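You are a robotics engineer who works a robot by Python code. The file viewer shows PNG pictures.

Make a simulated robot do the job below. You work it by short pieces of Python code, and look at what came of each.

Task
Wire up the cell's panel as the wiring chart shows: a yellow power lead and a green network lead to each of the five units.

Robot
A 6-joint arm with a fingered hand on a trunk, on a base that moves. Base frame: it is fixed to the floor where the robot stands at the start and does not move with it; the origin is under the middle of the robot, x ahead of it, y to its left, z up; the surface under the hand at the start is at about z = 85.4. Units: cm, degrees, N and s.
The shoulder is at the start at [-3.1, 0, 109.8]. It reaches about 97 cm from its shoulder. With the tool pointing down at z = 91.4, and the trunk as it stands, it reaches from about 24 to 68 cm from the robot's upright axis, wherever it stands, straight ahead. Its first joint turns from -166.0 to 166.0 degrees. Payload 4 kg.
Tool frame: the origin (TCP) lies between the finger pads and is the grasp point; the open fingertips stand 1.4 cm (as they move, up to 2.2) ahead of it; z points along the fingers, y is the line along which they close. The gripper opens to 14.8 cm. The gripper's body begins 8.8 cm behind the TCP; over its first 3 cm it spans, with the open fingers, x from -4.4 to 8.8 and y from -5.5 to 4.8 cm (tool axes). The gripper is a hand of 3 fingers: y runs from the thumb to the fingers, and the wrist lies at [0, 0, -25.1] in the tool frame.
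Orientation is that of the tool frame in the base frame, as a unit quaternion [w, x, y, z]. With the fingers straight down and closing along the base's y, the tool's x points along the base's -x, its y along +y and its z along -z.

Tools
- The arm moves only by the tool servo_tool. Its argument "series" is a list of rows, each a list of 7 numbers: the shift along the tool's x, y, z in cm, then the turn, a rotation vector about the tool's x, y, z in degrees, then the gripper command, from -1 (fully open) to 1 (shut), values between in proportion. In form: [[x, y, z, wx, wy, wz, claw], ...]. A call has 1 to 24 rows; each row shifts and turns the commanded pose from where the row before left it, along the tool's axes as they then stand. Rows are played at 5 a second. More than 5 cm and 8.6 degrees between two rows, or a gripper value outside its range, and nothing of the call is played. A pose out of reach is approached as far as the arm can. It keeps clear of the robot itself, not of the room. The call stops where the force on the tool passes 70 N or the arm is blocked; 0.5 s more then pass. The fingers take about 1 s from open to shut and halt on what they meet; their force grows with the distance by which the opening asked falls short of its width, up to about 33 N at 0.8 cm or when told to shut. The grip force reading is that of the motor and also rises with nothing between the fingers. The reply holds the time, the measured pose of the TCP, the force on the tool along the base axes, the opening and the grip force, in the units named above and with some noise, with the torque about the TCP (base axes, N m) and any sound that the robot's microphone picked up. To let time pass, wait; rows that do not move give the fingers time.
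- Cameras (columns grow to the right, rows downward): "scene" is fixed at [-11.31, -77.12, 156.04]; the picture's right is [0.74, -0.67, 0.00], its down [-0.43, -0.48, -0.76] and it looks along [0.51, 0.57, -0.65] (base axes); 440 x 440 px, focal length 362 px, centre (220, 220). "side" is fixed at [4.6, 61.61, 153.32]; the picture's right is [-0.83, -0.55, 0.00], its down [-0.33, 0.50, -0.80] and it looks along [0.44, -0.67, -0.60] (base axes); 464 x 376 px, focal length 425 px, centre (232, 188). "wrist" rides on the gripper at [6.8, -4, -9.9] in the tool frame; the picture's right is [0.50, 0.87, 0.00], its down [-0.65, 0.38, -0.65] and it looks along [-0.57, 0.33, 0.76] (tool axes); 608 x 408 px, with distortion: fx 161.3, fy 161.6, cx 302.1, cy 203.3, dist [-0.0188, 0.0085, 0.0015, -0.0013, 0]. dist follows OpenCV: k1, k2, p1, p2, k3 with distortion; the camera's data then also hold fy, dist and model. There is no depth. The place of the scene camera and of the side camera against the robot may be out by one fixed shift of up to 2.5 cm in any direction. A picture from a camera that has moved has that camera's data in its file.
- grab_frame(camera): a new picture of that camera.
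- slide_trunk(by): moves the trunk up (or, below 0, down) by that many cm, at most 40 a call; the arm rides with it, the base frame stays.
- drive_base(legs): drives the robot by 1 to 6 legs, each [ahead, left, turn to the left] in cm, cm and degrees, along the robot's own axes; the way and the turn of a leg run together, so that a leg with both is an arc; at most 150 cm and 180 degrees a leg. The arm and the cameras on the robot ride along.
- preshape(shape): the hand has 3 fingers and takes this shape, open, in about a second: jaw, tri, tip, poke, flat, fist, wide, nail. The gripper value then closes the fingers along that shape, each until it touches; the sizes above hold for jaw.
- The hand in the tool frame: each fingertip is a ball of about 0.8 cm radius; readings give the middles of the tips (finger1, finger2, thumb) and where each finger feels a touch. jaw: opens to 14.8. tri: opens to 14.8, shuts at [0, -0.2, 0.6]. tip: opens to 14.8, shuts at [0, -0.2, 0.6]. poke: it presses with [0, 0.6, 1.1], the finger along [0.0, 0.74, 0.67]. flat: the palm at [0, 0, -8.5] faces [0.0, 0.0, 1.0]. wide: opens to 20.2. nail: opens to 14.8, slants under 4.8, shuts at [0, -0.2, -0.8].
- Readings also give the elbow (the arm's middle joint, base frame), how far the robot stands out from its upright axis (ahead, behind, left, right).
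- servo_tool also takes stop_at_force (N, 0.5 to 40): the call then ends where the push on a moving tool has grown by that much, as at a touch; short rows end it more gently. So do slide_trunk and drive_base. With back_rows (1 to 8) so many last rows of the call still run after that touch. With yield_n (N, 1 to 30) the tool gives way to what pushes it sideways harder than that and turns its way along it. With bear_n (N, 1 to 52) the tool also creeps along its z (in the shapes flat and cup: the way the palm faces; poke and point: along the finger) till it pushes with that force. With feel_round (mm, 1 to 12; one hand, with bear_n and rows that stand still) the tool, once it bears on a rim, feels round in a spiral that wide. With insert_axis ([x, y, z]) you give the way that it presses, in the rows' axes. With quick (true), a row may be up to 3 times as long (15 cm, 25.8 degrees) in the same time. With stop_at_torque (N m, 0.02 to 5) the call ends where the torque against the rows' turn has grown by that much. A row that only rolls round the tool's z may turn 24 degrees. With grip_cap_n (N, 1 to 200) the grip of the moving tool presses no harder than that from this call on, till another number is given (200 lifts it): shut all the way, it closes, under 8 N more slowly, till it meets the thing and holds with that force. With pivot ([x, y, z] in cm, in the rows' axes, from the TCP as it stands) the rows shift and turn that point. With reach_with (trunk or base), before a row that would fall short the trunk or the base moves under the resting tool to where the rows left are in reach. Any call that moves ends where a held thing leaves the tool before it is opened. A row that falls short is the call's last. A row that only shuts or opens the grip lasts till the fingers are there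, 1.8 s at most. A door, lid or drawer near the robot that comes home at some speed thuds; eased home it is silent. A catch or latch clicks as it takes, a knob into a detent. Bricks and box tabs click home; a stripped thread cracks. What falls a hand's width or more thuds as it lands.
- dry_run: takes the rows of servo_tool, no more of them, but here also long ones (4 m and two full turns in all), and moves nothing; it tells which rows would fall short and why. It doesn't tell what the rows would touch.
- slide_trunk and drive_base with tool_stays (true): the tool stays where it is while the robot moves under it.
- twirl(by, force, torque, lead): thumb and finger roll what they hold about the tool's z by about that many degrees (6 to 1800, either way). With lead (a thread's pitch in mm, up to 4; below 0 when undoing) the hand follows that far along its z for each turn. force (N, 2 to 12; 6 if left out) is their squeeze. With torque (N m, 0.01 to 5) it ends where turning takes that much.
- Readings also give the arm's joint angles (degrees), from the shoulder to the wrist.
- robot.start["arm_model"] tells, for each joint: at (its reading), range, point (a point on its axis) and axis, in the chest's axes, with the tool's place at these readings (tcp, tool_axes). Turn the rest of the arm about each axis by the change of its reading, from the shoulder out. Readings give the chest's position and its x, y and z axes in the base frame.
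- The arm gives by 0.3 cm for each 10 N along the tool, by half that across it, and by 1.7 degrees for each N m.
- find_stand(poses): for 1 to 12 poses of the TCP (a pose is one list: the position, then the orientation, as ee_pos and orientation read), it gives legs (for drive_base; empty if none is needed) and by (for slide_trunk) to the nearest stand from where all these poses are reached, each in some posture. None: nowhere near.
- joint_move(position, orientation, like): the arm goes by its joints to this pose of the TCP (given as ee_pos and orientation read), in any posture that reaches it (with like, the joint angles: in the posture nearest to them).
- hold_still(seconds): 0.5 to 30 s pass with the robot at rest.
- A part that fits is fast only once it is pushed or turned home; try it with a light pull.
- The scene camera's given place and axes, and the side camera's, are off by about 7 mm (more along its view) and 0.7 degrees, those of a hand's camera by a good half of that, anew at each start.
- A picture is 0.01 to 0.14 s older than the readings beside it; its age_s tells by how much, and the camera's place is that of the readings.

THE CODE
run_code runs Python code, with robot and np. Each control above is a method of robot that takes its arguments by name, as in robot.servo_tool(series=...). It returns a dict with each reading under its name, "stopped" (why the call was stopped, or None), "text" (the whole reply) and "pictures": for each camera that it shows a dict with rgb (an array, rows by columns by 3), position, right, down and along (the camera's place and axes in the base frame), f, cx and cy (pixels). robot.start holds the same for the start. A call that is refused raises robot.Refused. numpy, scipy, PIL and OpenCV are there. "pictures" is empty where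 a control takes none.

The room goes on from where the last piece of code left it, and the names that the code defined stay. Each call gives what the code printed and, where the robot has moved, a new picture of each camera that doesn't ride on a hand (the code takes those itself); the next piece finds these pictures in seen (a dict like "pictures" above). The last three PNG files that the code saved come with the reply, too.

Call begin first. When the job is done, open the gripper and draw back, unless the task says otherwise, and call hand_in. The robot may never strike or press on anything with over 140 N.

Request:
begin()

```text
The code runs in /workdir/runs/start0.
time: 0.0
ee_pos: [44.97, -3.39, 117.96]
orientation: [0.0, 0.0, 1.0, 0.001]
contact_force: [-1.2, -0.4, 0.1]
torque: [0.02, 0.0, -0.01]
grip_width: 14.8
gripper_force: 0.0
shape: jaw
fingertips: [[7.18, 4.12, 0.55], [-7.13, 4.07, 0.57], [0.0, -8.17, 0.6]]
joint angles: [4.6, 6.2, 0.0, 84.6, 0.7, 80.3, -94.7]
elbow: [10.24, -0.43, 145.02]
trunk travel left (down, up): [-25.0, 6.7]
robot x, y, heading: [0.14, -0.09, 0.0]
stands out: [53.2, 29.3, 35.4, 26.0]
chest position: [-6.0, -0.01, 110.36]
chest axes: [[0.988, 0.0, -0.1541], [0.0, 1.0, 0.0], [0.1541, 0.0, 0.988]]
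at 0 s; pictures: scene, side
```

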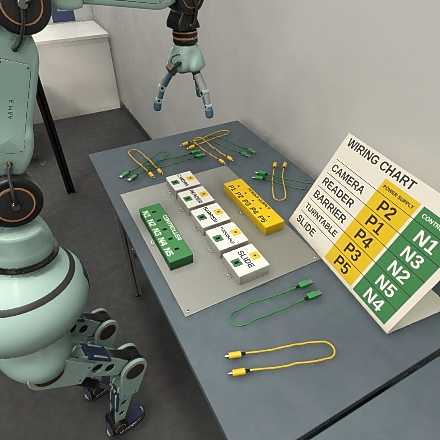

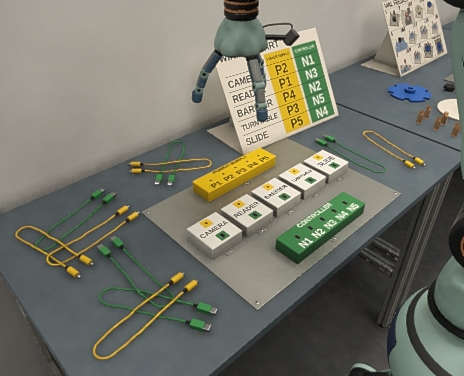

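```python
from PIL import Image
import cv2, json
print(robot.start.keys())
print(robot.start['arm_model'])
def save(img,name,s=1,box=None):
    im=Image.fromarray(img)
    if box: im=im.crop(box)
    im=im.resize((int(im.width*s),int(im.height*s)),Image.LANCZOS)
    im.save(name)
r=robot.grab_frame(camera='wrist')
print(r.keys()); w=r['pictures']['wrist']
print({k:v for k,v in w.items() if k!='rgb'})
save(w['rgb'],'w.png',2)
save(robot.start['pictures']['scene']['rgb'],'sc.png',3)
save(robot.start['pictures']['side']['rgb'],'si.png',3)
```

```text
dict_keys(['stopped', 'text', 'time', 'ee_pos', 'orientation', 'contact_force', 'torque', 'grip_width', 'gripper_force', 'shape', 'fingertips', 'joint angles', 'elbow', 'trunk travel left (down, up)', 'robot x, y, heading', 'stands out', 'chest position', 'chest axes', 'pictures', 'arm_model'])
{'at': [4.62, 6.25, 0.0, 84.57, 0.72, 80.31, -94.69], 'range': [[-164.0, 164.0], [-84.0, 118.0], [0.0, 0.0], [2.0, 147.0], [-164.0, 164.0], [-115.0, 115.0], [-172.0, 172.0]], 'point': [[3.0, 0.0, -16.75], [3.0, 0.0, 0.0], [4.22, -0.1, 11.17], [10.83, -0.63, 36.8], [21.9, -1.53, 40.45], [45.33, -3.42, 40.11], [46.41, -3.42, 33.2]], 'axis': [[0.0, 0.0, -1.0], [0.0805, 0.9968, 0.0], [0.0, 0.0, 0.0], [0.0805, 0.9968, 0.0], [0.9967, -0.0805, -0.0143], [0.0807, 0.9967, 0.0127], [0.1547, 0.0, -0.988]], 'slides': [False, False, False, False, False, False, False], 'tcp': [49.2, -3.42, 15.34], 'tool_axes': [[-0.988, 0.0, -0.1547], [0.0, 1.0, 0.0], [0.1547, 0.0, -0.988]]}
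dict_keys(['stopped', 'text', 'taken', 'pictures'])
{'position': array([ 38.16,  -7.4 , 127.81]), 'right': array([-0.5003,  0.8659, -0.0015]), 'down': array([0.6534, 0.3786, 0.6555]), 'along': array([ 0.5682,  0.327 , -0.7551]), 'f': 161.3, 'cx': 302.1, 'cy': 203.3, 'fy': 161.6, 'dist': array([-0.0188,  0.0085,  0.0015, -0.0013,  0.    ]), 'model': 'radial', 'age_s': 0.026}
at 0 s; pictures: w.png, sc.png, si.png
```

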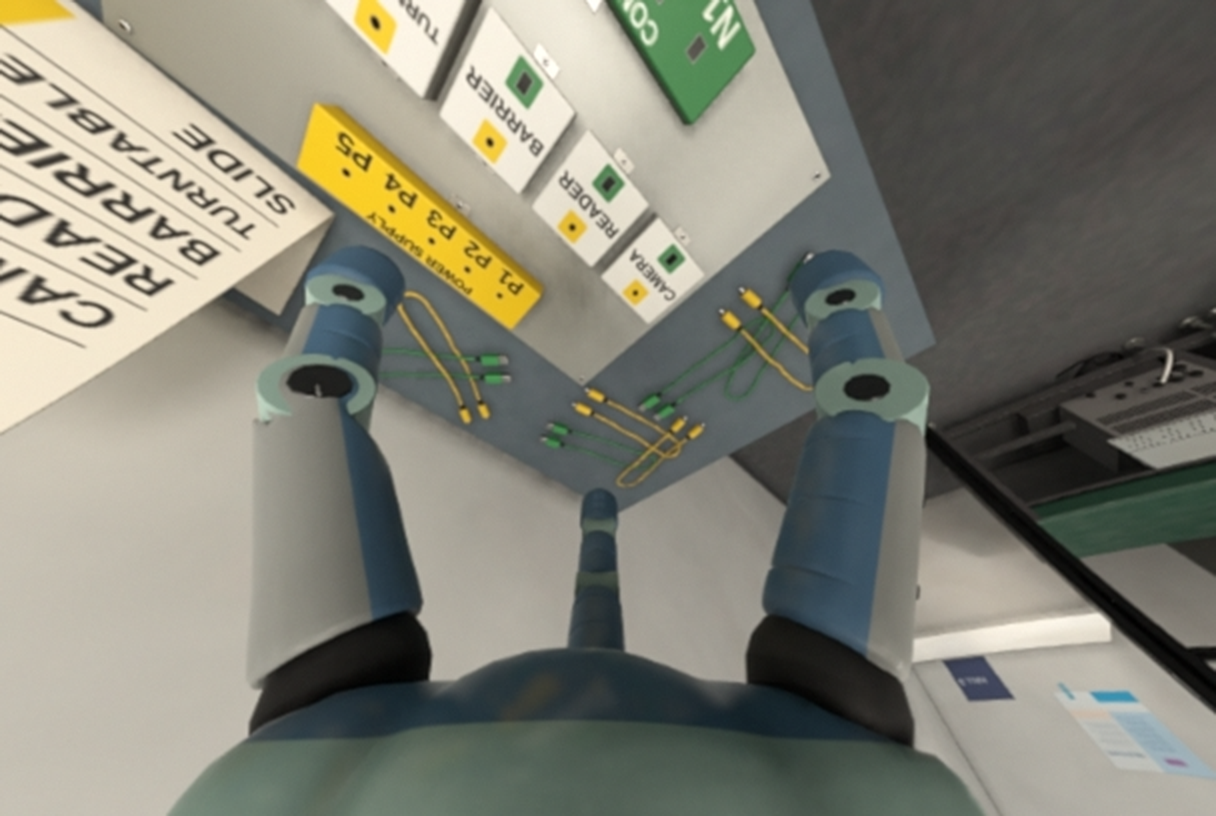

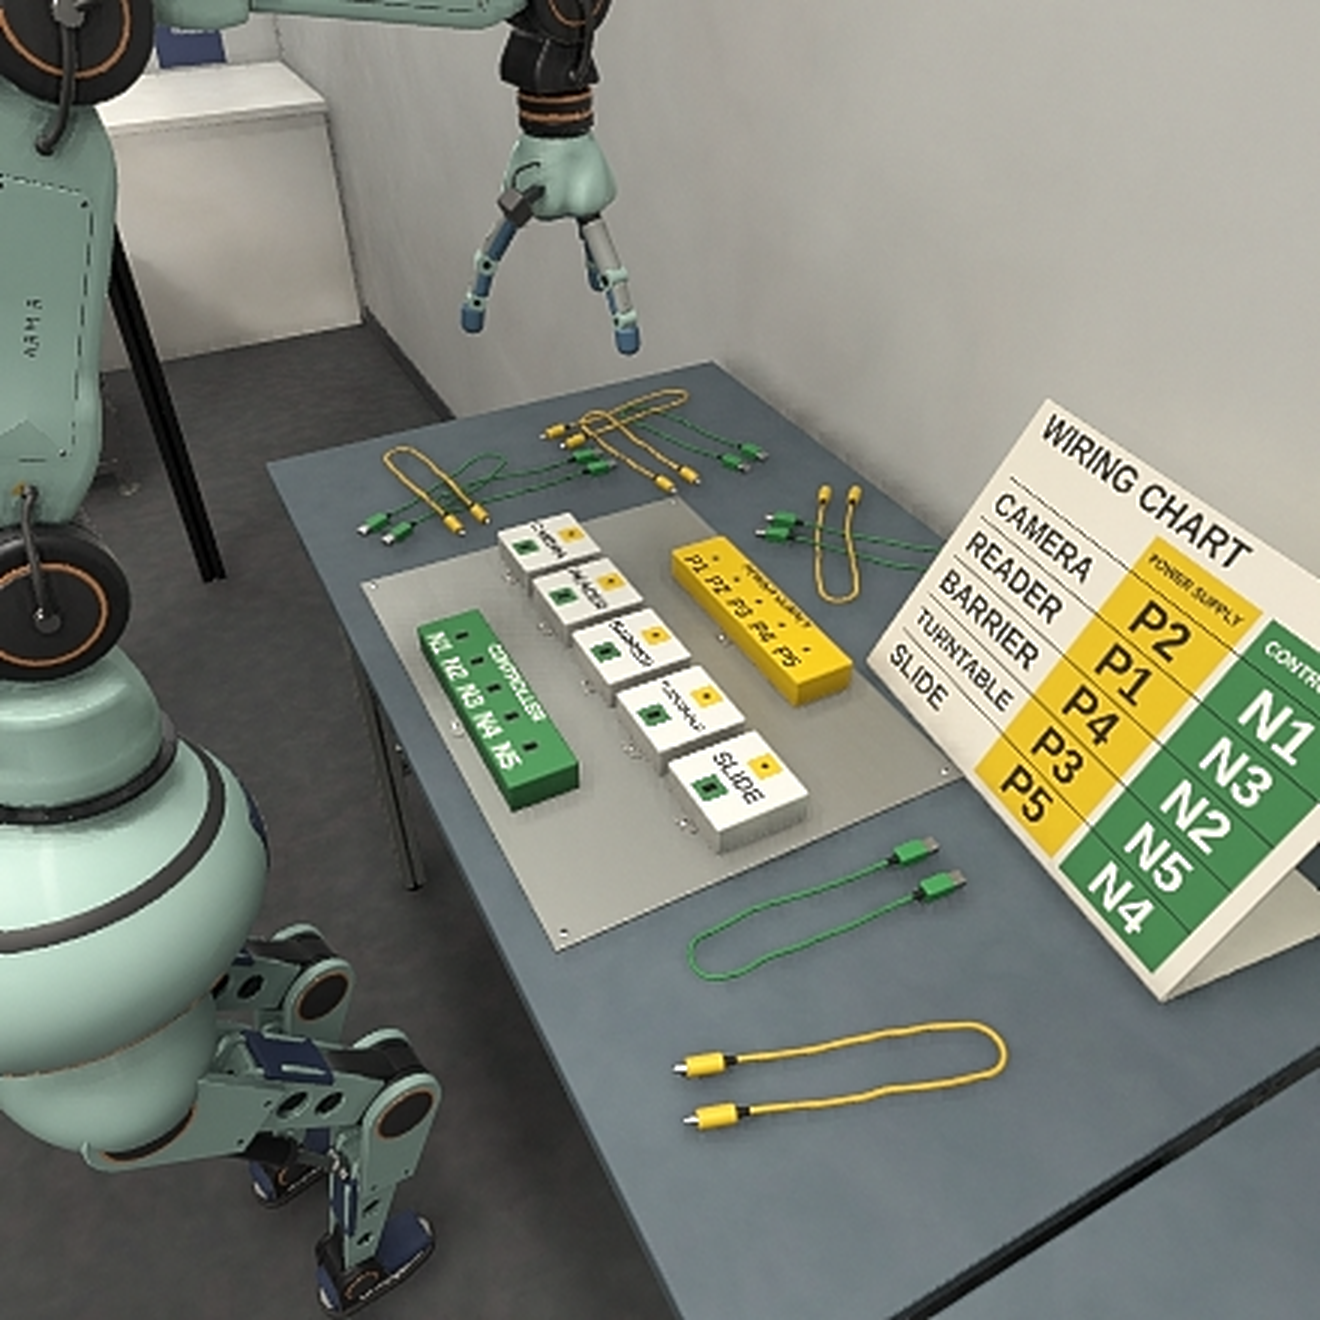

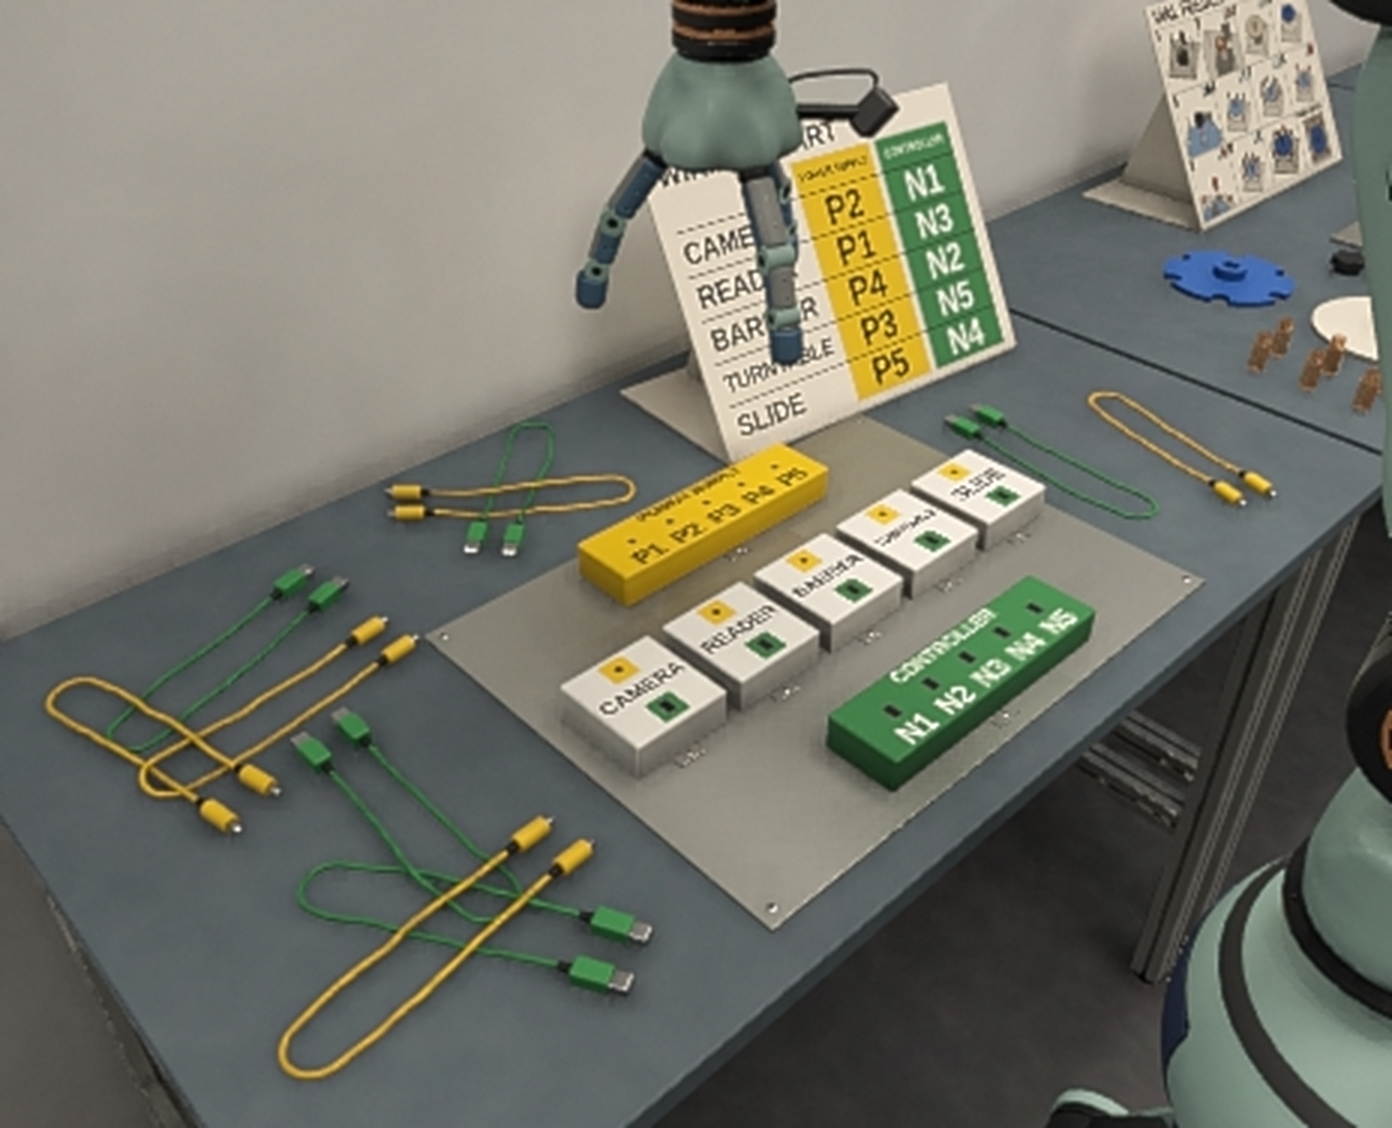

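```python
import time
from scipy.spatial.transform import Rotation as Rot
from PIL import ImageDraw
np.set_printoptions(precision=2,suppress=True,linewidth=150)
S={'r':robot.start,'g':-1.0}
def q2R(q): return Rot.from_quat([q[1],q[2],q[3],q[0]]).as_matrix()
def R2q(R):
    q=Rot.from_matrix(R).as_quat(); return [float(q[3]),float(q[0]),float(q[1]),float(q[2])]
def upd(r):
    if 'ee_pos' in r: S['r']=r
    return r
def pose():
    r=S['r']; return np.array(r['ee_pos'],float), q2R(r['orientation'])
def proj(c,P):
    P=np.atleast_2d(np.array(P,float))-np.array(c['position'])
    x=P@np.array(c['right']); y=P@np.array(c['down']); z=P@np.array(c['along'])
    z=np.where(z<1e-3,1e-3,z)
    x=x/z;y=y/z
    if 'dist' in c and c['dist'] is not None:
        k1,k2,p1,p2,k3=c['dist']; r2=x*x+y*y
        d=1+k1*r2+k2*r2*r2+k3*r2**3
        x,y=x*d+2*p1*x*y+p2*(r2+2*x*x), y*d+p1*(r2+2*y*y)+2*p2*x*y
    return np.stack([c['cx']+c['f']*x,c['cy']+c.get('fy',c['f'])*y],1)
def ray(c,u,v):
    x=(u-c['cx'])/c['f']; y=(v-c['cy'])/c.get('fy',c['f'])
    if 'dist' in c and c['dist'] is not None:
        k1,k2,p1,p2,k3=c['dist']; x0,y0=x,y
        for i in range(30):
            r2=x*x+y*y; d=1+k1*r2+k2*r2*r2+k3*r2**3
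            x=(x0-2*p1*x*y-p2*(r2+2*x*x))/d; y=(y0-p1*(r2+2*y*y)-2*p2*x*y)/d
    d=x*np.array(c['right'])+y*np.array(c['down'])+np.array(c['along'])
    return np.array(c['position'],float),d/np.linalg.norm(d)
def onz(c,u,v,z):
    o,d=ray(c,u,v); return o+d*(z-o[2])/d[2]
def tri(rays):
    A=np.zeros((3,3));b=np.zeros(3)
    for o,d in rays:
        M=np.eye(3)-np.outer(d,d);A+=M;b+=M@o
    p=np.linalg.solve(A,b)
    return p,[float(np.linalg.norm(np.cross(p-o,d))) for o,d in rays]
def ortho(c,x0,x1,y0,y1,z,s=20,grid=5,name=None):
    # picture: up = +x, left = +y
    H=int((x1-x0)*s);W=int((y1-y0)*s)
    X=x1-(np.arange(H)+.5)/s;Y=y1-(np.arange(W)+.5)/s
    XX,YY=np.meshgrid(X,Y,indexing='ij')
    uv=proj(c,np.stack([XX.ravel(),YY.ravel(),np.full(XX.size,z)],1)).astype(np.float32)
    uv=np.clip(uv,-1e4,1e4)
    im=cv2.remap(c['rgb'],uv[:,0].reshape(H,W),uv[:,1].reshape(H,W),cv2.INTER_CUBIC)
    I=Image.fromarray(im)
    if grid:
        d=ImageDraw.Draw(I,'RGBA')
        for x in np.arange(np.ceil(x0/grid)*grid,x1,grid):
            d.line([(0,(x1-x)*s),(W,(x1-x)*s)],fill=(255,0,0,60)); d.text((2,(x1-x)*s),'%g'%x,fill=(255,0,0,255))
        for y in np.arange(np.ceil(y0/grid)*grid,y1,grid):
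            d.line([((y1-y)*s,0),((y1-y)*s,H)],fill=(255,0,0,60)); d.text(((y1-y)*s+2,2),'%g'%y,fill=(255,0,0,255))
    if name: I.save(name)
    return I
for sh in ['jaw','tri','tip','nail']:
    r=upd(robot.preshape(shape=sh)); print(sh,r['grip_width'],r['fingertips'])
    for g in [0,0.5,0.7,0.85,1]:
        r=upd(robot.servo_tool(series=[[0,0,0,0,0,0,g]]*2)); print(g,r['grip_width'],r['fingertips'],r['gripper_force'])
        if g==0.85:
            S[sh]=robot.grab_frame(camera='wrist')['pictures']['wrist']['rgb']
print(r['text'])
save(np.vstack([np.hstack([S['jaw'],S['tri']]),np.hstack([S['tip'],S['nail']])]),'a.png',1.2)
ortho(robot.start['pictures']['side'],15,85,-55,60,85.4,12,name='o1.png')
ortho(robot.start['pictures']['scene'],15,85,-55,60,85.4,12,name='o2.png')
```

```text
jaw 14.8 [[7.18, 4.12, 0.55], [-7.13, 4.07, 0.57], [0.0, -8.17, 0.6]]
0 7.22 [[3.82, 2.21, 0.65], [-3.74, 2.15, 0.61], [0.02, -4.47, 0.62]] 0.1
0.5 3.62 [[2.14, 1.33, 0.65], [-2.16, 1.31, 0.62], [0.0, -2.68, 0.57]] 0.0
0.7 2.17 [[1.03, 0.67, 0.42], [-1.14, 0.51, 0.36], [-0.03, -1.62, 0.35]] 0.1
0.85 1.05 [[1.12, 0.71, 0.63], [-1.11, 0.66, 0.63], [0.03, -1.33, 0.63]] 0.1
1 0.01 [[0.49, 0.4, 0.48], [-0.47, 0.46, 0.56], [0.02, -0.41, 0.6]] 33.4
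tri 13.89 [[6.53, 3.7, 0.96], [-6.55, 3.7, 0.9], [0.01, -7.76, 0.81]]
0 7.29 [[3.83, 2.16, 0.57], [-3.81, 2.17, 0.6], [-0.09, -4.48, 0.63]] 0.0
0.5 3.63 [[2.23, 1.28, 0.63], [-2.24, 1.35, 0.49], [0.01, -2.64, 0.65]] 0.0
0.7 2.11 [[1.47, 0.93, 0.46], [-1.48, 0.71, 0.46], [0.04, -1.92, 0.53]] 0.1
0.85 1.13 [[0.48, 0.28, 0.19], [-0.62, 0.31, 0.18], [0.02, -0.7, 0.24]] 0.0
1 0.0 [[0.6, 0.27, 0.54], [-0.53, 0.26, 0.56], [0.0, -0.43, 0.55]] 32.8
tip 13.93 [[6.54, 3.81, 0.78], [-6.61, 3.81, 0.77], [0.08, -7.78, 0.83]]
0 7.36 [[3.8, 2.2, 0.65], [-3.9, 2.3, 0.57], [-0.02, -4.48, 0.52]] 0.1
0.5 3.55 [[2.2, 1.28, 0.68], [-2.27, 1.27, 0.56], [0.07, -2.61, 0.56]] 0.1
0.7 2.21 [[1.54, 0.87, 0.69], [-1.53, 0.88, 0.57], [-0.03, -1.77, 0.52]] 0.1
0.85 1.05 [[1.07, 0.58, 0.62], [-1.17, 0.67, 0.57], [0.06, -1.27, 0.55]] 0.1
1 0.0 [[0.5, 0.26, 0.65], [-0.52, 0.26, 0.55], [0.0, -0.53, 0.48]] 32.9
nail 13.92 [[6.28, 3.55, 1.0], [-6.23, 3.62, 1.06], [-0.01, -7.49, 0.92]]
0 7.27 [[3.85, 2.21, 0.59], [-3.84, 2.2, 0.6], [-0.1, -4.49, 0.59]] 0.1
0.5 3.71 [[2.19, 1.3, -0.77], [-2.26, 1.25, -0.81], [-0.01, -2.82, -0.78]] 0.0
0.7 2.07 [[1.57, 0.91, -0.77], [-1.58, 0.88, -0.87], [-0.01, -1.89, -0.8]] 0.1
0.85 1.1 [[1.12, 0.65, -0.82], [-1.18, 0.72, -0.79], [-0.06, -1.34, -0.81]] 0.1
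1 0.0 [[0.47, 0.34, -0.86], [-0.55, 0.31, -0.85], [0.06, -0.48, -0.83]] 32.7
time: 33.8
ee_pos: [44.97, -3.39, 117.96]
orientation: [0.0, 0.0, 1.0, 0.001]
contact_force: [0.0, -0.5, -0.3]
mean force: [0.23, -0.1, -0.22]
torque: [0.01, -0.01, -0.01]
grip_width: 0.0
gripper_force: 32.7
shape: nail
fingertips: [[0.47, 0.34, -0.86], [-0.55, 0.31, -0.85], [0.06, -0.48, -0.83]]
joint angles: [4.6, 6.2, 0.0, 84.6, 0.7, 80.3, -94.7]
elbow: [10.24, -0.43, 145.02]
joints allow a turn about the tool's z of: [260.0, -70.0]
trunk travel left (down, up): [-25.0, 6.7]
robot x, y, heading: [0.14, -0.09, 0.0]
stands out: [50.6, 29.3, 35.4, 26.0]
chest position: [-6.0, -0.01, 110.36]
chest axes: [[0.988, 0.0, -0.1542], [0.0, 1.0, 0.0], [0.1542, 0.0, 0.988]]
at 34 s; pictures: scene, side, a.png, o1.png, o2.png
```

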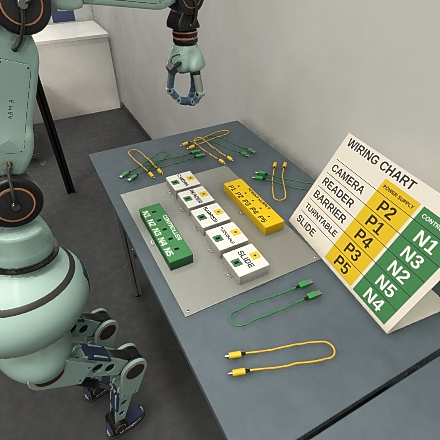

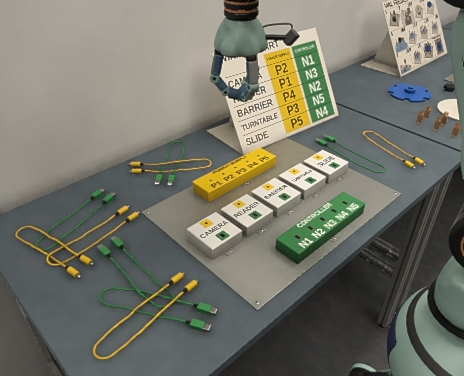

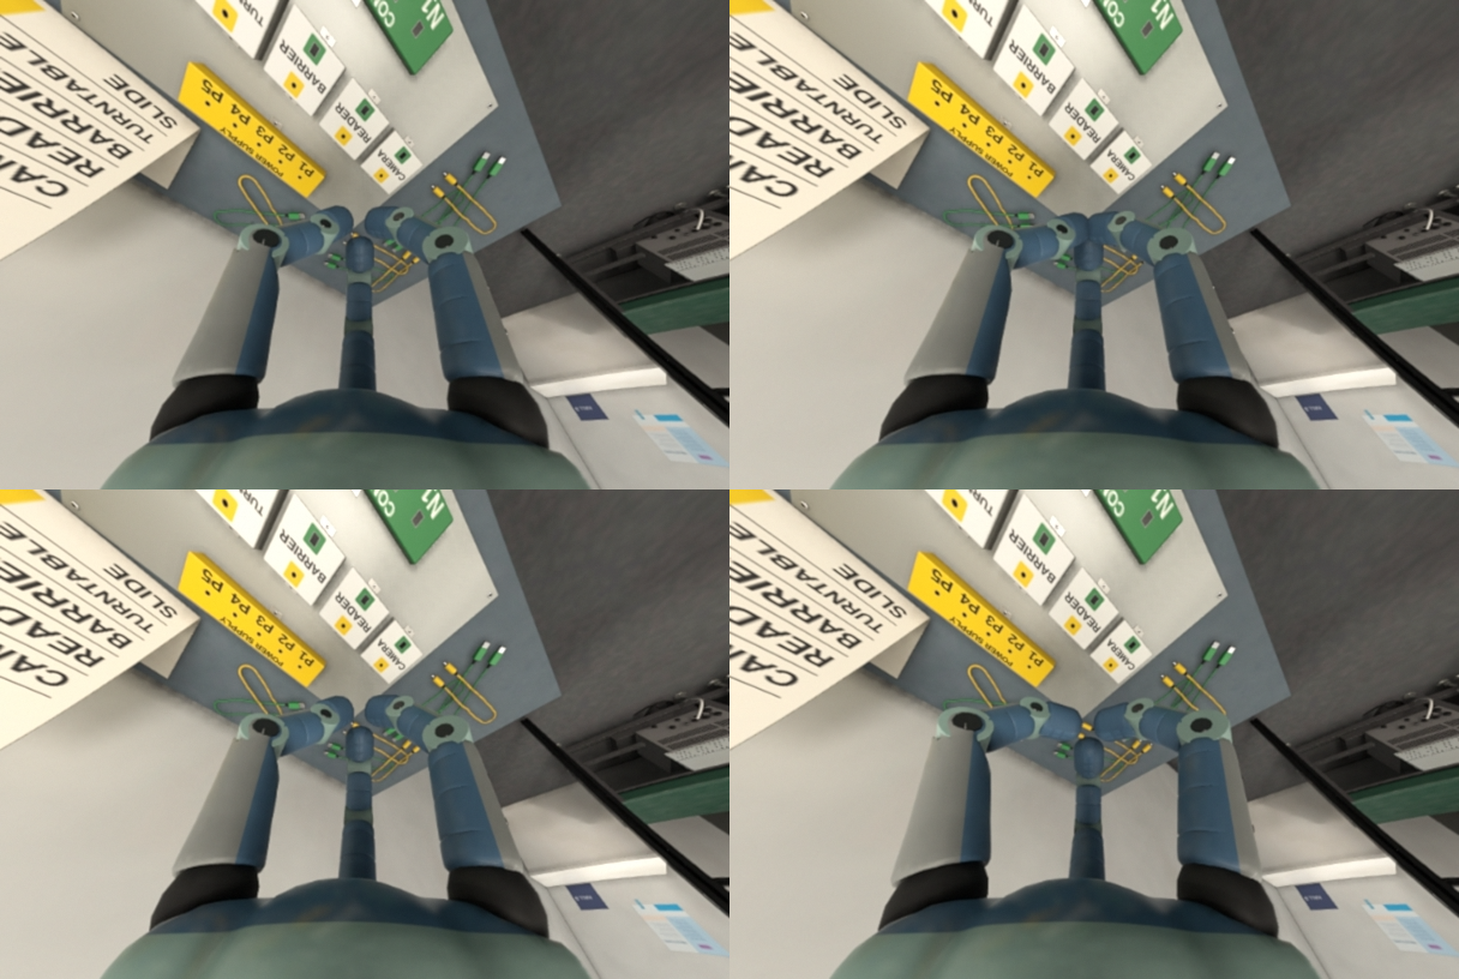

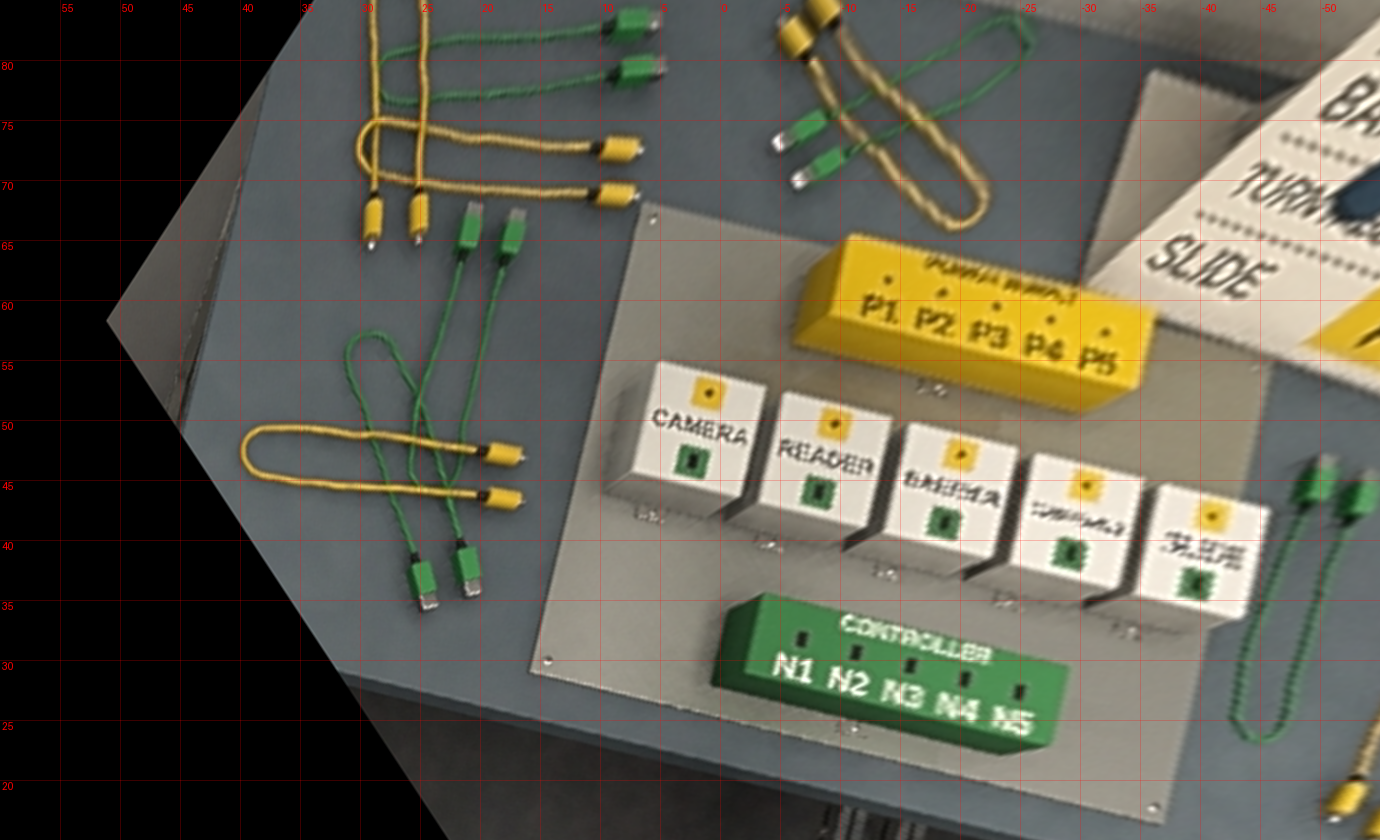

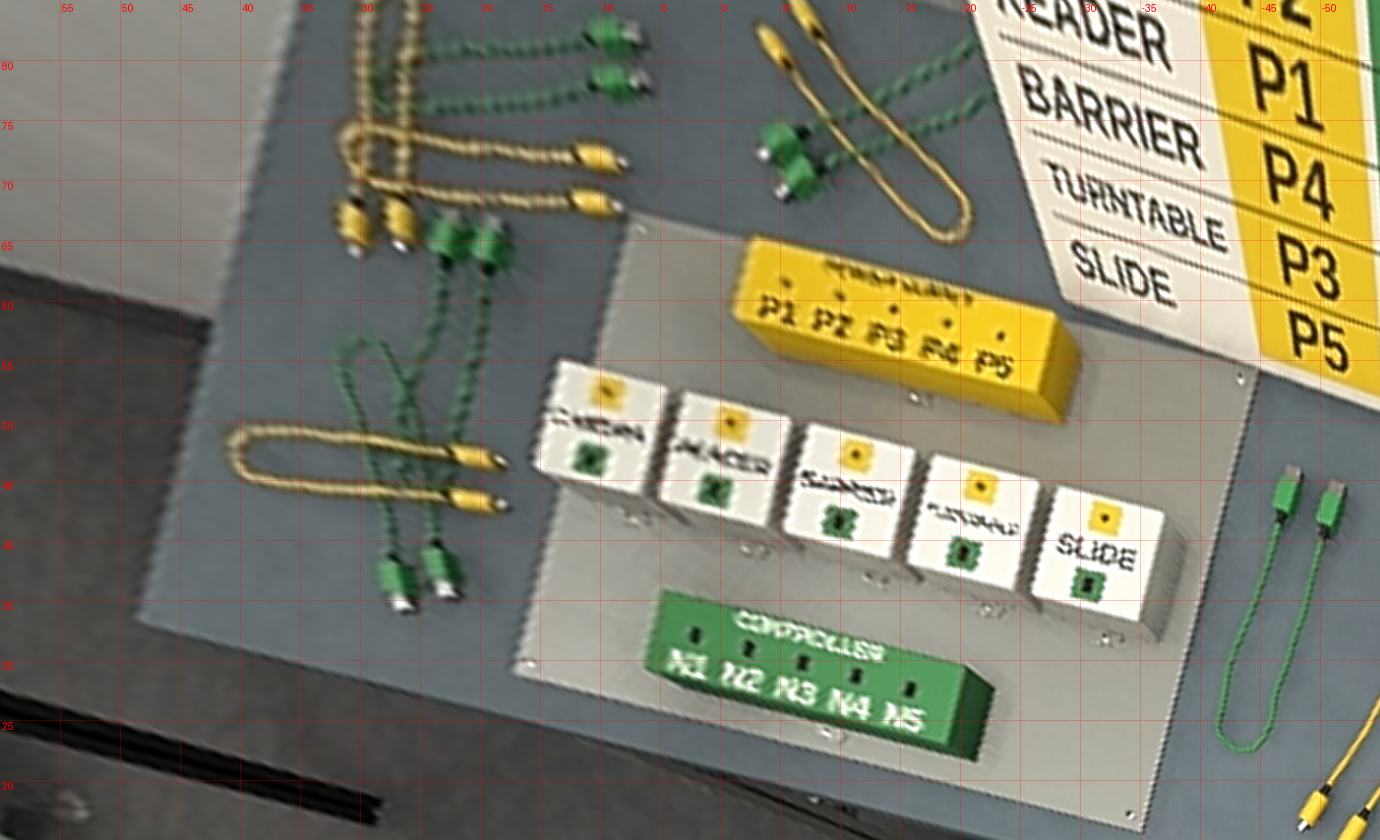

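```python
from scipy.optimize import least_squares
AM=robot.start['arm_model']
def fk_chest(q):
    R=np.eye(3);t=np.zeros(3);pts=[]
    for i in range(7):
        a=np.array(AM['axis'][i]);p=np.array(AM['point'][i])
        pts.append(R@p+t)
        if i==2: continue
        Ri=Rot.from_rotvec(a/np.linalg.norm(a)*np.radians(q[i]-AM['at'][i])).as_matrix()
        t=t+R@(p-Ri@p);R=R@Ri
    return R@np.array(AM['tcp'])+t,R@np.array(AM['tool_axes']).T,np.array(pts)
def chest():
    r=S['r'];return np.array(r['chest position']),np.array(r['chest axes']).T
def fk(q,ch=None):
    c,C=ch or chest();p,R,pts=fk_chest(q);return c+C@p,C@R,pts@C.T+c
print(fk(S['r']['joint angles']))
def rows_to(p0,R0,p1,R1,g,step=3.0,ang=7.0,n=None):
    rv=Rot.from_matrix(R0.T@R1).as_rotvec();dp=np.array(p1,float)-p0
    if n is None: n=max(1,int(np.ceil(max(np.linalg.norm(dp)/step,np.degrees(np.linalg.norm(rv))/ang))))
    rows=[];R=R0
    for i in range(n):
        rows.append([float(v) for v in list(R.T@dp/n)+list(np.degrees(rv)/n)+[g]])
        R=R@Rot.from_rotvec(rv/n).as_matrix()
    return rows
def brief(r=None):
    r=r or S['r']
    print('pos',r['ee_pos'],'F',r.get('mean force',r['contact_force']),'w',r['grip_width'],'gf',r['gripper_force'],'q',r['joint angles'],'stop:',r['stopped'])
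def goto(p,R=None,g=None,step=3.0,ang=7.0,quiet=True,**kw):
    if g is not None: S['g']=g
    p0,R0=pose()
    if R is None: R=R0
    rows=rows_to(p0,R0,p,R,S['g'],step,ang)
    for i in range(0,len(rows),24):
        r=upd(robot.servo_tool(series=rows[i:i+24],**kw))
        if r['stopped']: break
    p1,R1=pose()
    e=np.linalg.norm(p1-p);ea=np.degrees(Rot.from_matrix(R1.T@R).magnitude())
    if r['stopped'] or e>0.4 or ea>1.5 or not quiet: print('goto: err %.2f cm %.1f deg'%(e,ea),end=' ');brief()
    return r
def grip(g,n=2,**kw):
    S['g']=g;return upd(robot.servo_tool(series=[[0,0,0,0,0,0,g]]*n,**kw))
def w2g(w): return float(1-2*w/14.6)
def Rz(a): return Rot.from_euler('z',a,degrees=True).as_matrix()
RD=np.array([[-1.,0,0],[0,1,0],[0,0,-1]])
SHOTS=[]
def shot():
    c=robot.grab_frame(camera='wrist')['pictures']['wrist'];p,R=pose();c['tp']=p;c['tR']=R;c['tips']=np.array(S['r']['fingertips']);SHOTS.append(c);return c
upd(robot.preshape(shape='jaw'));grip(-1)
c=shot();p,R=pose()
print(R.T@(c['position']-p),R.T@c['right'],R.T@c['down'],R.T@c['along'])
ims=[]
for P,a in [([46,8,101],-30),([42,-8,101],-30),([38,-24,101],-30)]:
    goto(P,Rz(a)@RD,quiet=False);c=shot();ims.append(c)
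for i,c in enumerate(ims): save(c['rgb'],'a%d.png'%i,2)
```

```text
(array([ 44.96,  -3.42, 117.95]), array([[-1., -0.,  0.],
       [-0.,  1., -0.],
       [-0., -0., -1.]]), array([[ -5.62,  -0.01,  93.35],
       [ -3.04,  -0.01, 109.9 ],
       [ -0.12,  -0.11, 120.75],
       [ 10.34,  -0.63, 145.06],
       [ 21.84,  -1.53, 146.96],
       [ 44.94,  -3.41, 143.02],
       [ 44.95,  -3.41, 136.03]]))
[ 6.81 -3.99 -9.86] [0.5  0.87 0.  ] [-0.65  0.38 -0.65] [-0.57  0.33  0.76]
goto: err 0.24 cm 0.2 deg pos [45.97, 7.91, 100.78] F [-0.2, -0.5, -0.7] w 14.76 gf 0.1 q [-9.8, 15.7, 0.0, 100.1, -1.9, 55.5, -49.0] stop: None
goto: err 0.18 cm 0.3 deg pos [42.13, -7.91, 101.08] F [-1.2, 0.2, 0.8] w 14.76 gf 0.0 q [10.8, 10.5, 0.0, 108.0, 2.3, 52.8, -72.0] stop: None
goto: err 0.25 cm 0.3 deg pos [38.04, -24.21, 101.12] F [0.1, 0.7, 0.4] w 14.76 gf 0.0 q [32.4, 14.1, 0.0, 103.8, 5.7, 54.9, -95.4] stop: None
at 40 s; pictures: scene, side, a0.png, a1.png, a2.png
```

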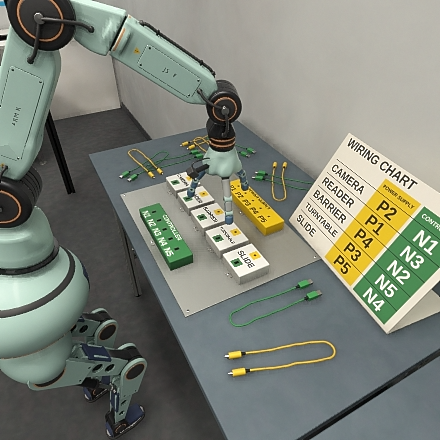

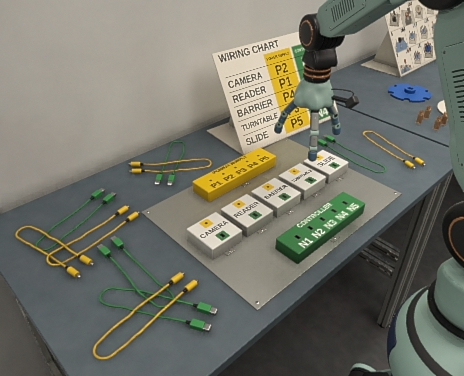

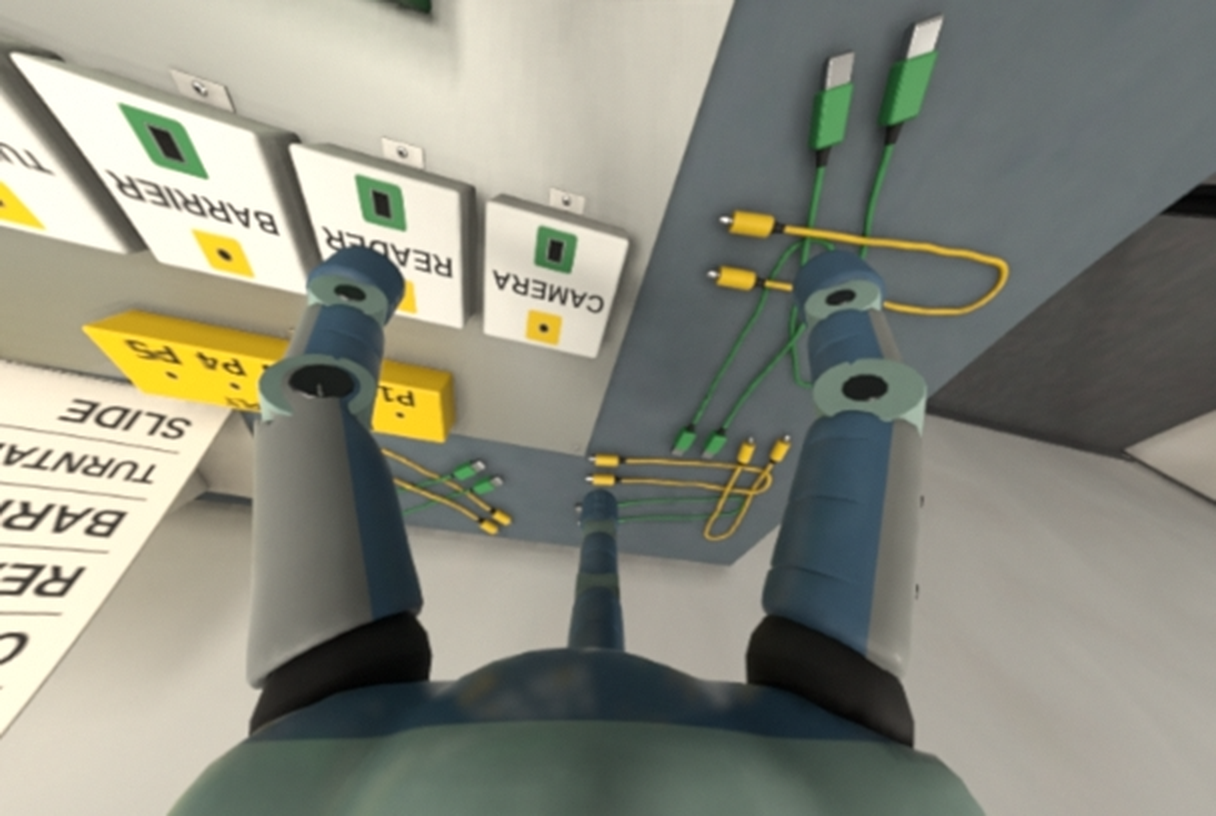

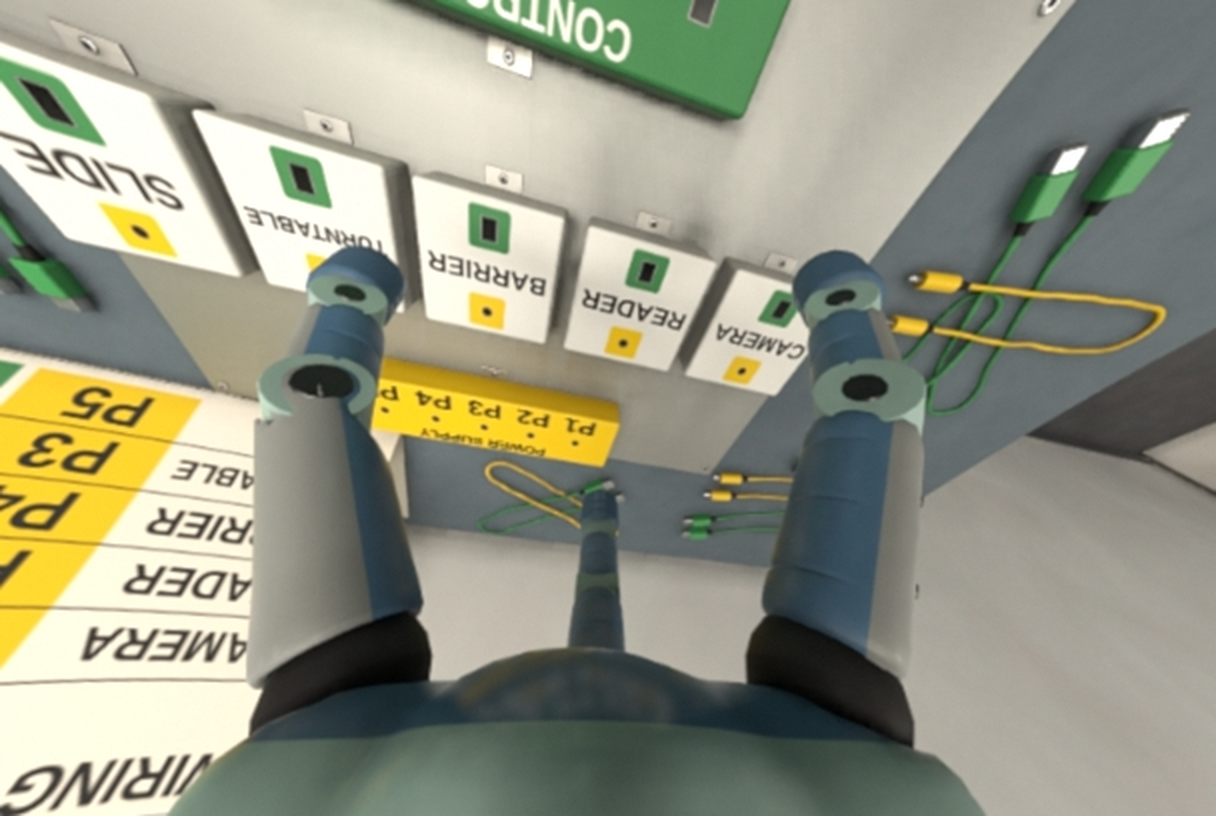

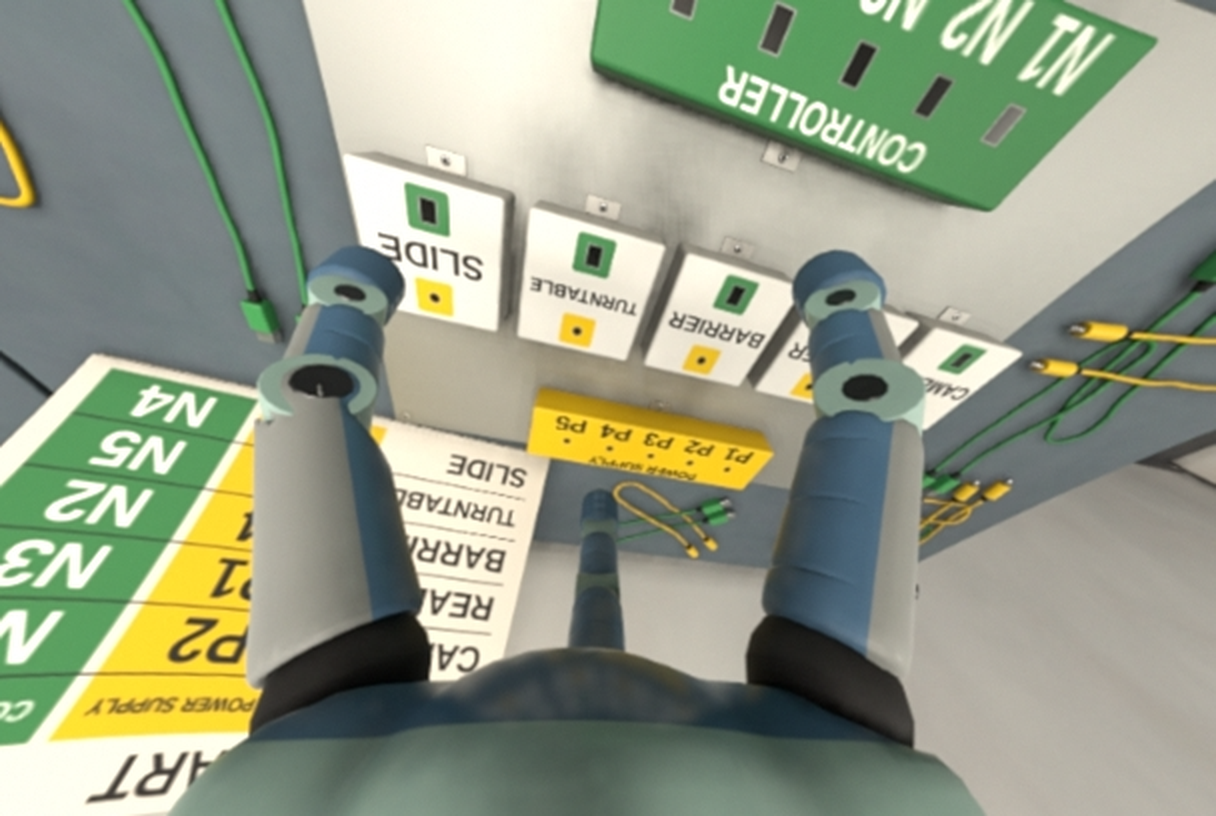

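```python
V=list(SHOTS[0:4])
def view(P,a,tilt=0):
    # tilt: lean so that the camera looks more steeply down
    R=Rz(a)@RD@Rot.from_rotvec(np.radians(tilt)*np.array([0.5,0.866,0])).as_matrix()
    goto(P,R);upd(robot.hold_still(seconds=0.5));c=shot();V.append(c);return c
for P,a,t in [([36,-30,96],-40,0),([30,-18,96],-40,0),([33,-4,96],-40,0),([48,6,96],-40,0),([45,-10,96],-40,0),([57,-8,96],-40,0),([54,-18,97],-40,0),
              ([52,-14,98],-100,0),([44,-24,97],-130,0),([44,-8,97],-130,0),([30,-14,97],-130,0),([50,2,97],-130,0),([50,0,99],-200,0),([44,-12,99],-220,0),([36,-20,99],-220,0),([30,-10,97],-220,0)]:
    view(P,a,t)
brief()
def sheet(cs,name,cols=4,s=0.6):
    ims=[c['rgb'] if isinstance(c,dict) else np.array(c) for c in cs]
    while len(ims)%cols: ims.append(np.zeros_like(ims[0]))
    save(np.vstack([np.hstack(ims[i:i+cols]) for i in range(0,len(ims),cols)]),name,s)
sheet(V[4:],'a.png')
```

```text
pos [29.97, -9.99, 96.93] F [0.04, 0.07, -0.01] w 14.76 gf 0.0 q [18.3, 0.4, 0.0, 131.5, 4.6, 39.7, 108.3] stop: None
at 74 s; pictures: scene, side, a.png
```

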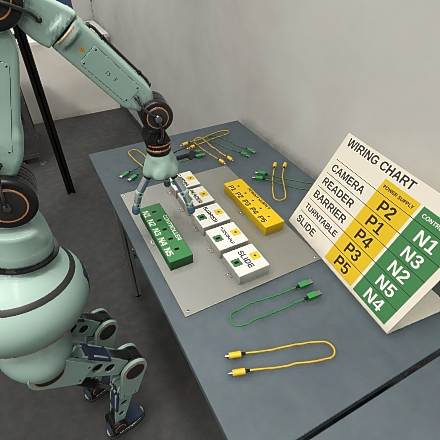

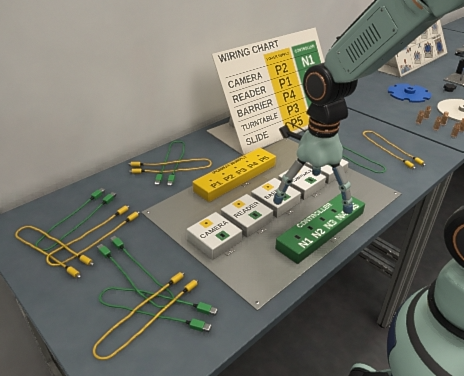

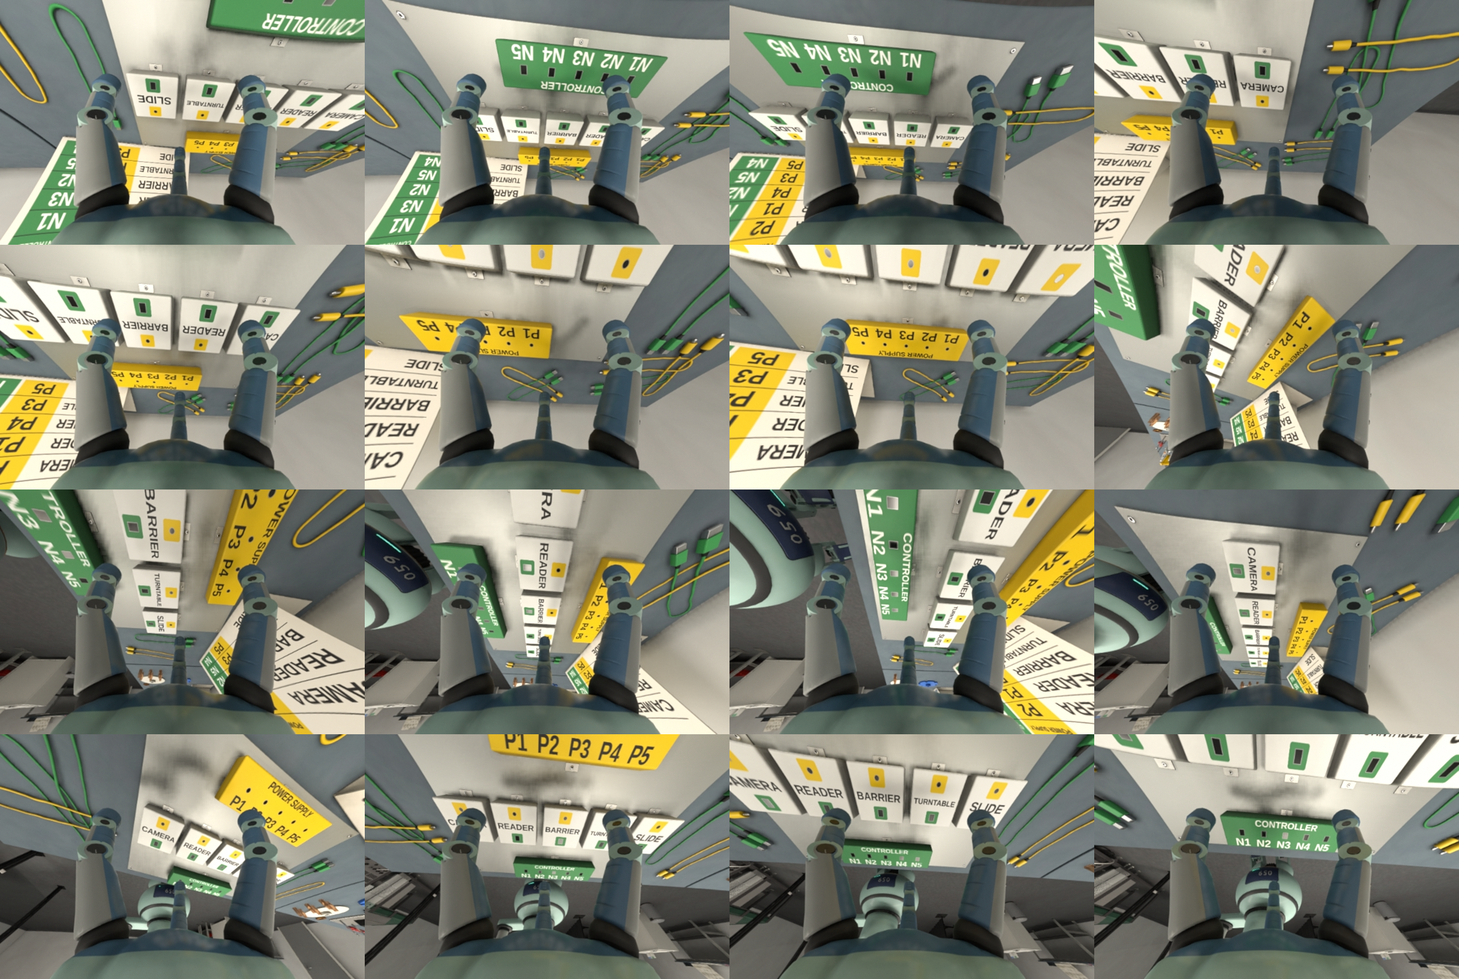

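```python
SC=robot.start['pictures']['scene'];SI=robot.start['pictures']['side']
def o2w(u,v): return np.array([85-v/12,60-u/12,85.4])
def tri2(a,b):
    rs=[]
    for c,uv in ((SI,a),(SC,b)):
        o=np.array(c['position'],float);d=o2w(*uv)-o;rs.append((o,d/np.linalg.norm(d)))
    return tri(rs)[0]
ends={'Y':(tri2((709,393),(607,391)),tri2((1212,516),(1105,518))),'G':(tri2((692,461),(590,459)),tri2((1197,585),(1087,585))),
'P':(tri2((888,280),(786,283)),tri2((1105,332),(1001,335))),'N':(tri2((802,638),(696,635)),tri2((1019,692),(909,689)))}
print(ends)
SOCK={}
for k,(a,b) in ends.items():
    for i in range(5): SOCK[k+str(i+1)]=a+(b-a)*i/4
def patch(c,P,h=1.8,s=20):
    return np.array(ortho(c,P[0]-h,P[0]+h,P[1]-h,P[1]+h,P[2],s,0))
def sockmontage(views,name):
    rows=[]
    for c in views: rows.append(np.hstack([patch(c,SOCK[k],1.8,20) for k in SOCK]))
    save(np.vstack(rows),name,0.9)
sockmontage(V,'a.png')
```

```text
{'Y': (array([49.13,  4.66, 89.42]), array([ 39.32, -34.53,  89.43])), 'G': (array([43.79,  6.  , 89.42]), array([ 33.9 , -33.22,  89.56])), 'P': (array([57.86, -9.29, 89.36]), array([ 53.78, -26.25,  89.35])), 'N': (array([29.87, -2.51, 89.53]), array([ 25.6 , -19.34,  89.63]))}
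Traceback (most recent call last):
  File "code5", line 21, in <module>
    sockmontage(V,'a.png')
    ~~~~~~~~~~~^^^^^^^^^^^
  File "code5", line 19, in sockmontage
    for c in views: rows.append(np.hstack([patch(c,SOCK[k],1.8,20) for k in SOCK]))
                                ~~~~~~~~~^^^^^^^^^^^^^^^^^^^^^^^^^^^^^^^^^^^^^^^^^
ValueError: all the input array dimensions except for the concatenation axis must match exactly, but along dimension 0, the array at index 0 has size 71 and the array at index 15 has size 72
at 74 s; pictures: none, as the robot has not moved
```

```python
def plane(c,P,ex,ey,W,H,s):
    # picture right = ex, picture down = ey, centred on P
    uu,vv=np.meshgrid((np.arange(W)-(W-1)/2)/s,(np.arange(H)-(H-1)/2)/s)
    Q=np.array(P)+uu.reshape(-1,1)*np.array(ex)+vv.reshape(-1,1)*np.array(ey)
    uv=np.clip(proj(c,Q),-1e4,1e4).astype(np.float32)
    return cv2.remap(c['rgb'],uv[:,0].reshape(H,W),uv[:,1].reshape(H,W),cv2.INTER_CUBIC)
PA=-14.1
PX=Rz(PA)@[1,0,0];PY=Rz(PA)@[0,1,0]
def patch(c,P,h=1.8,s=20):
    n=int(round(2*h*s));return plane(c,P,-PY,-PX,n,n,s)
sockmontage(V,'a.png')
```

```text
at 74 s; pictures: a.png
```

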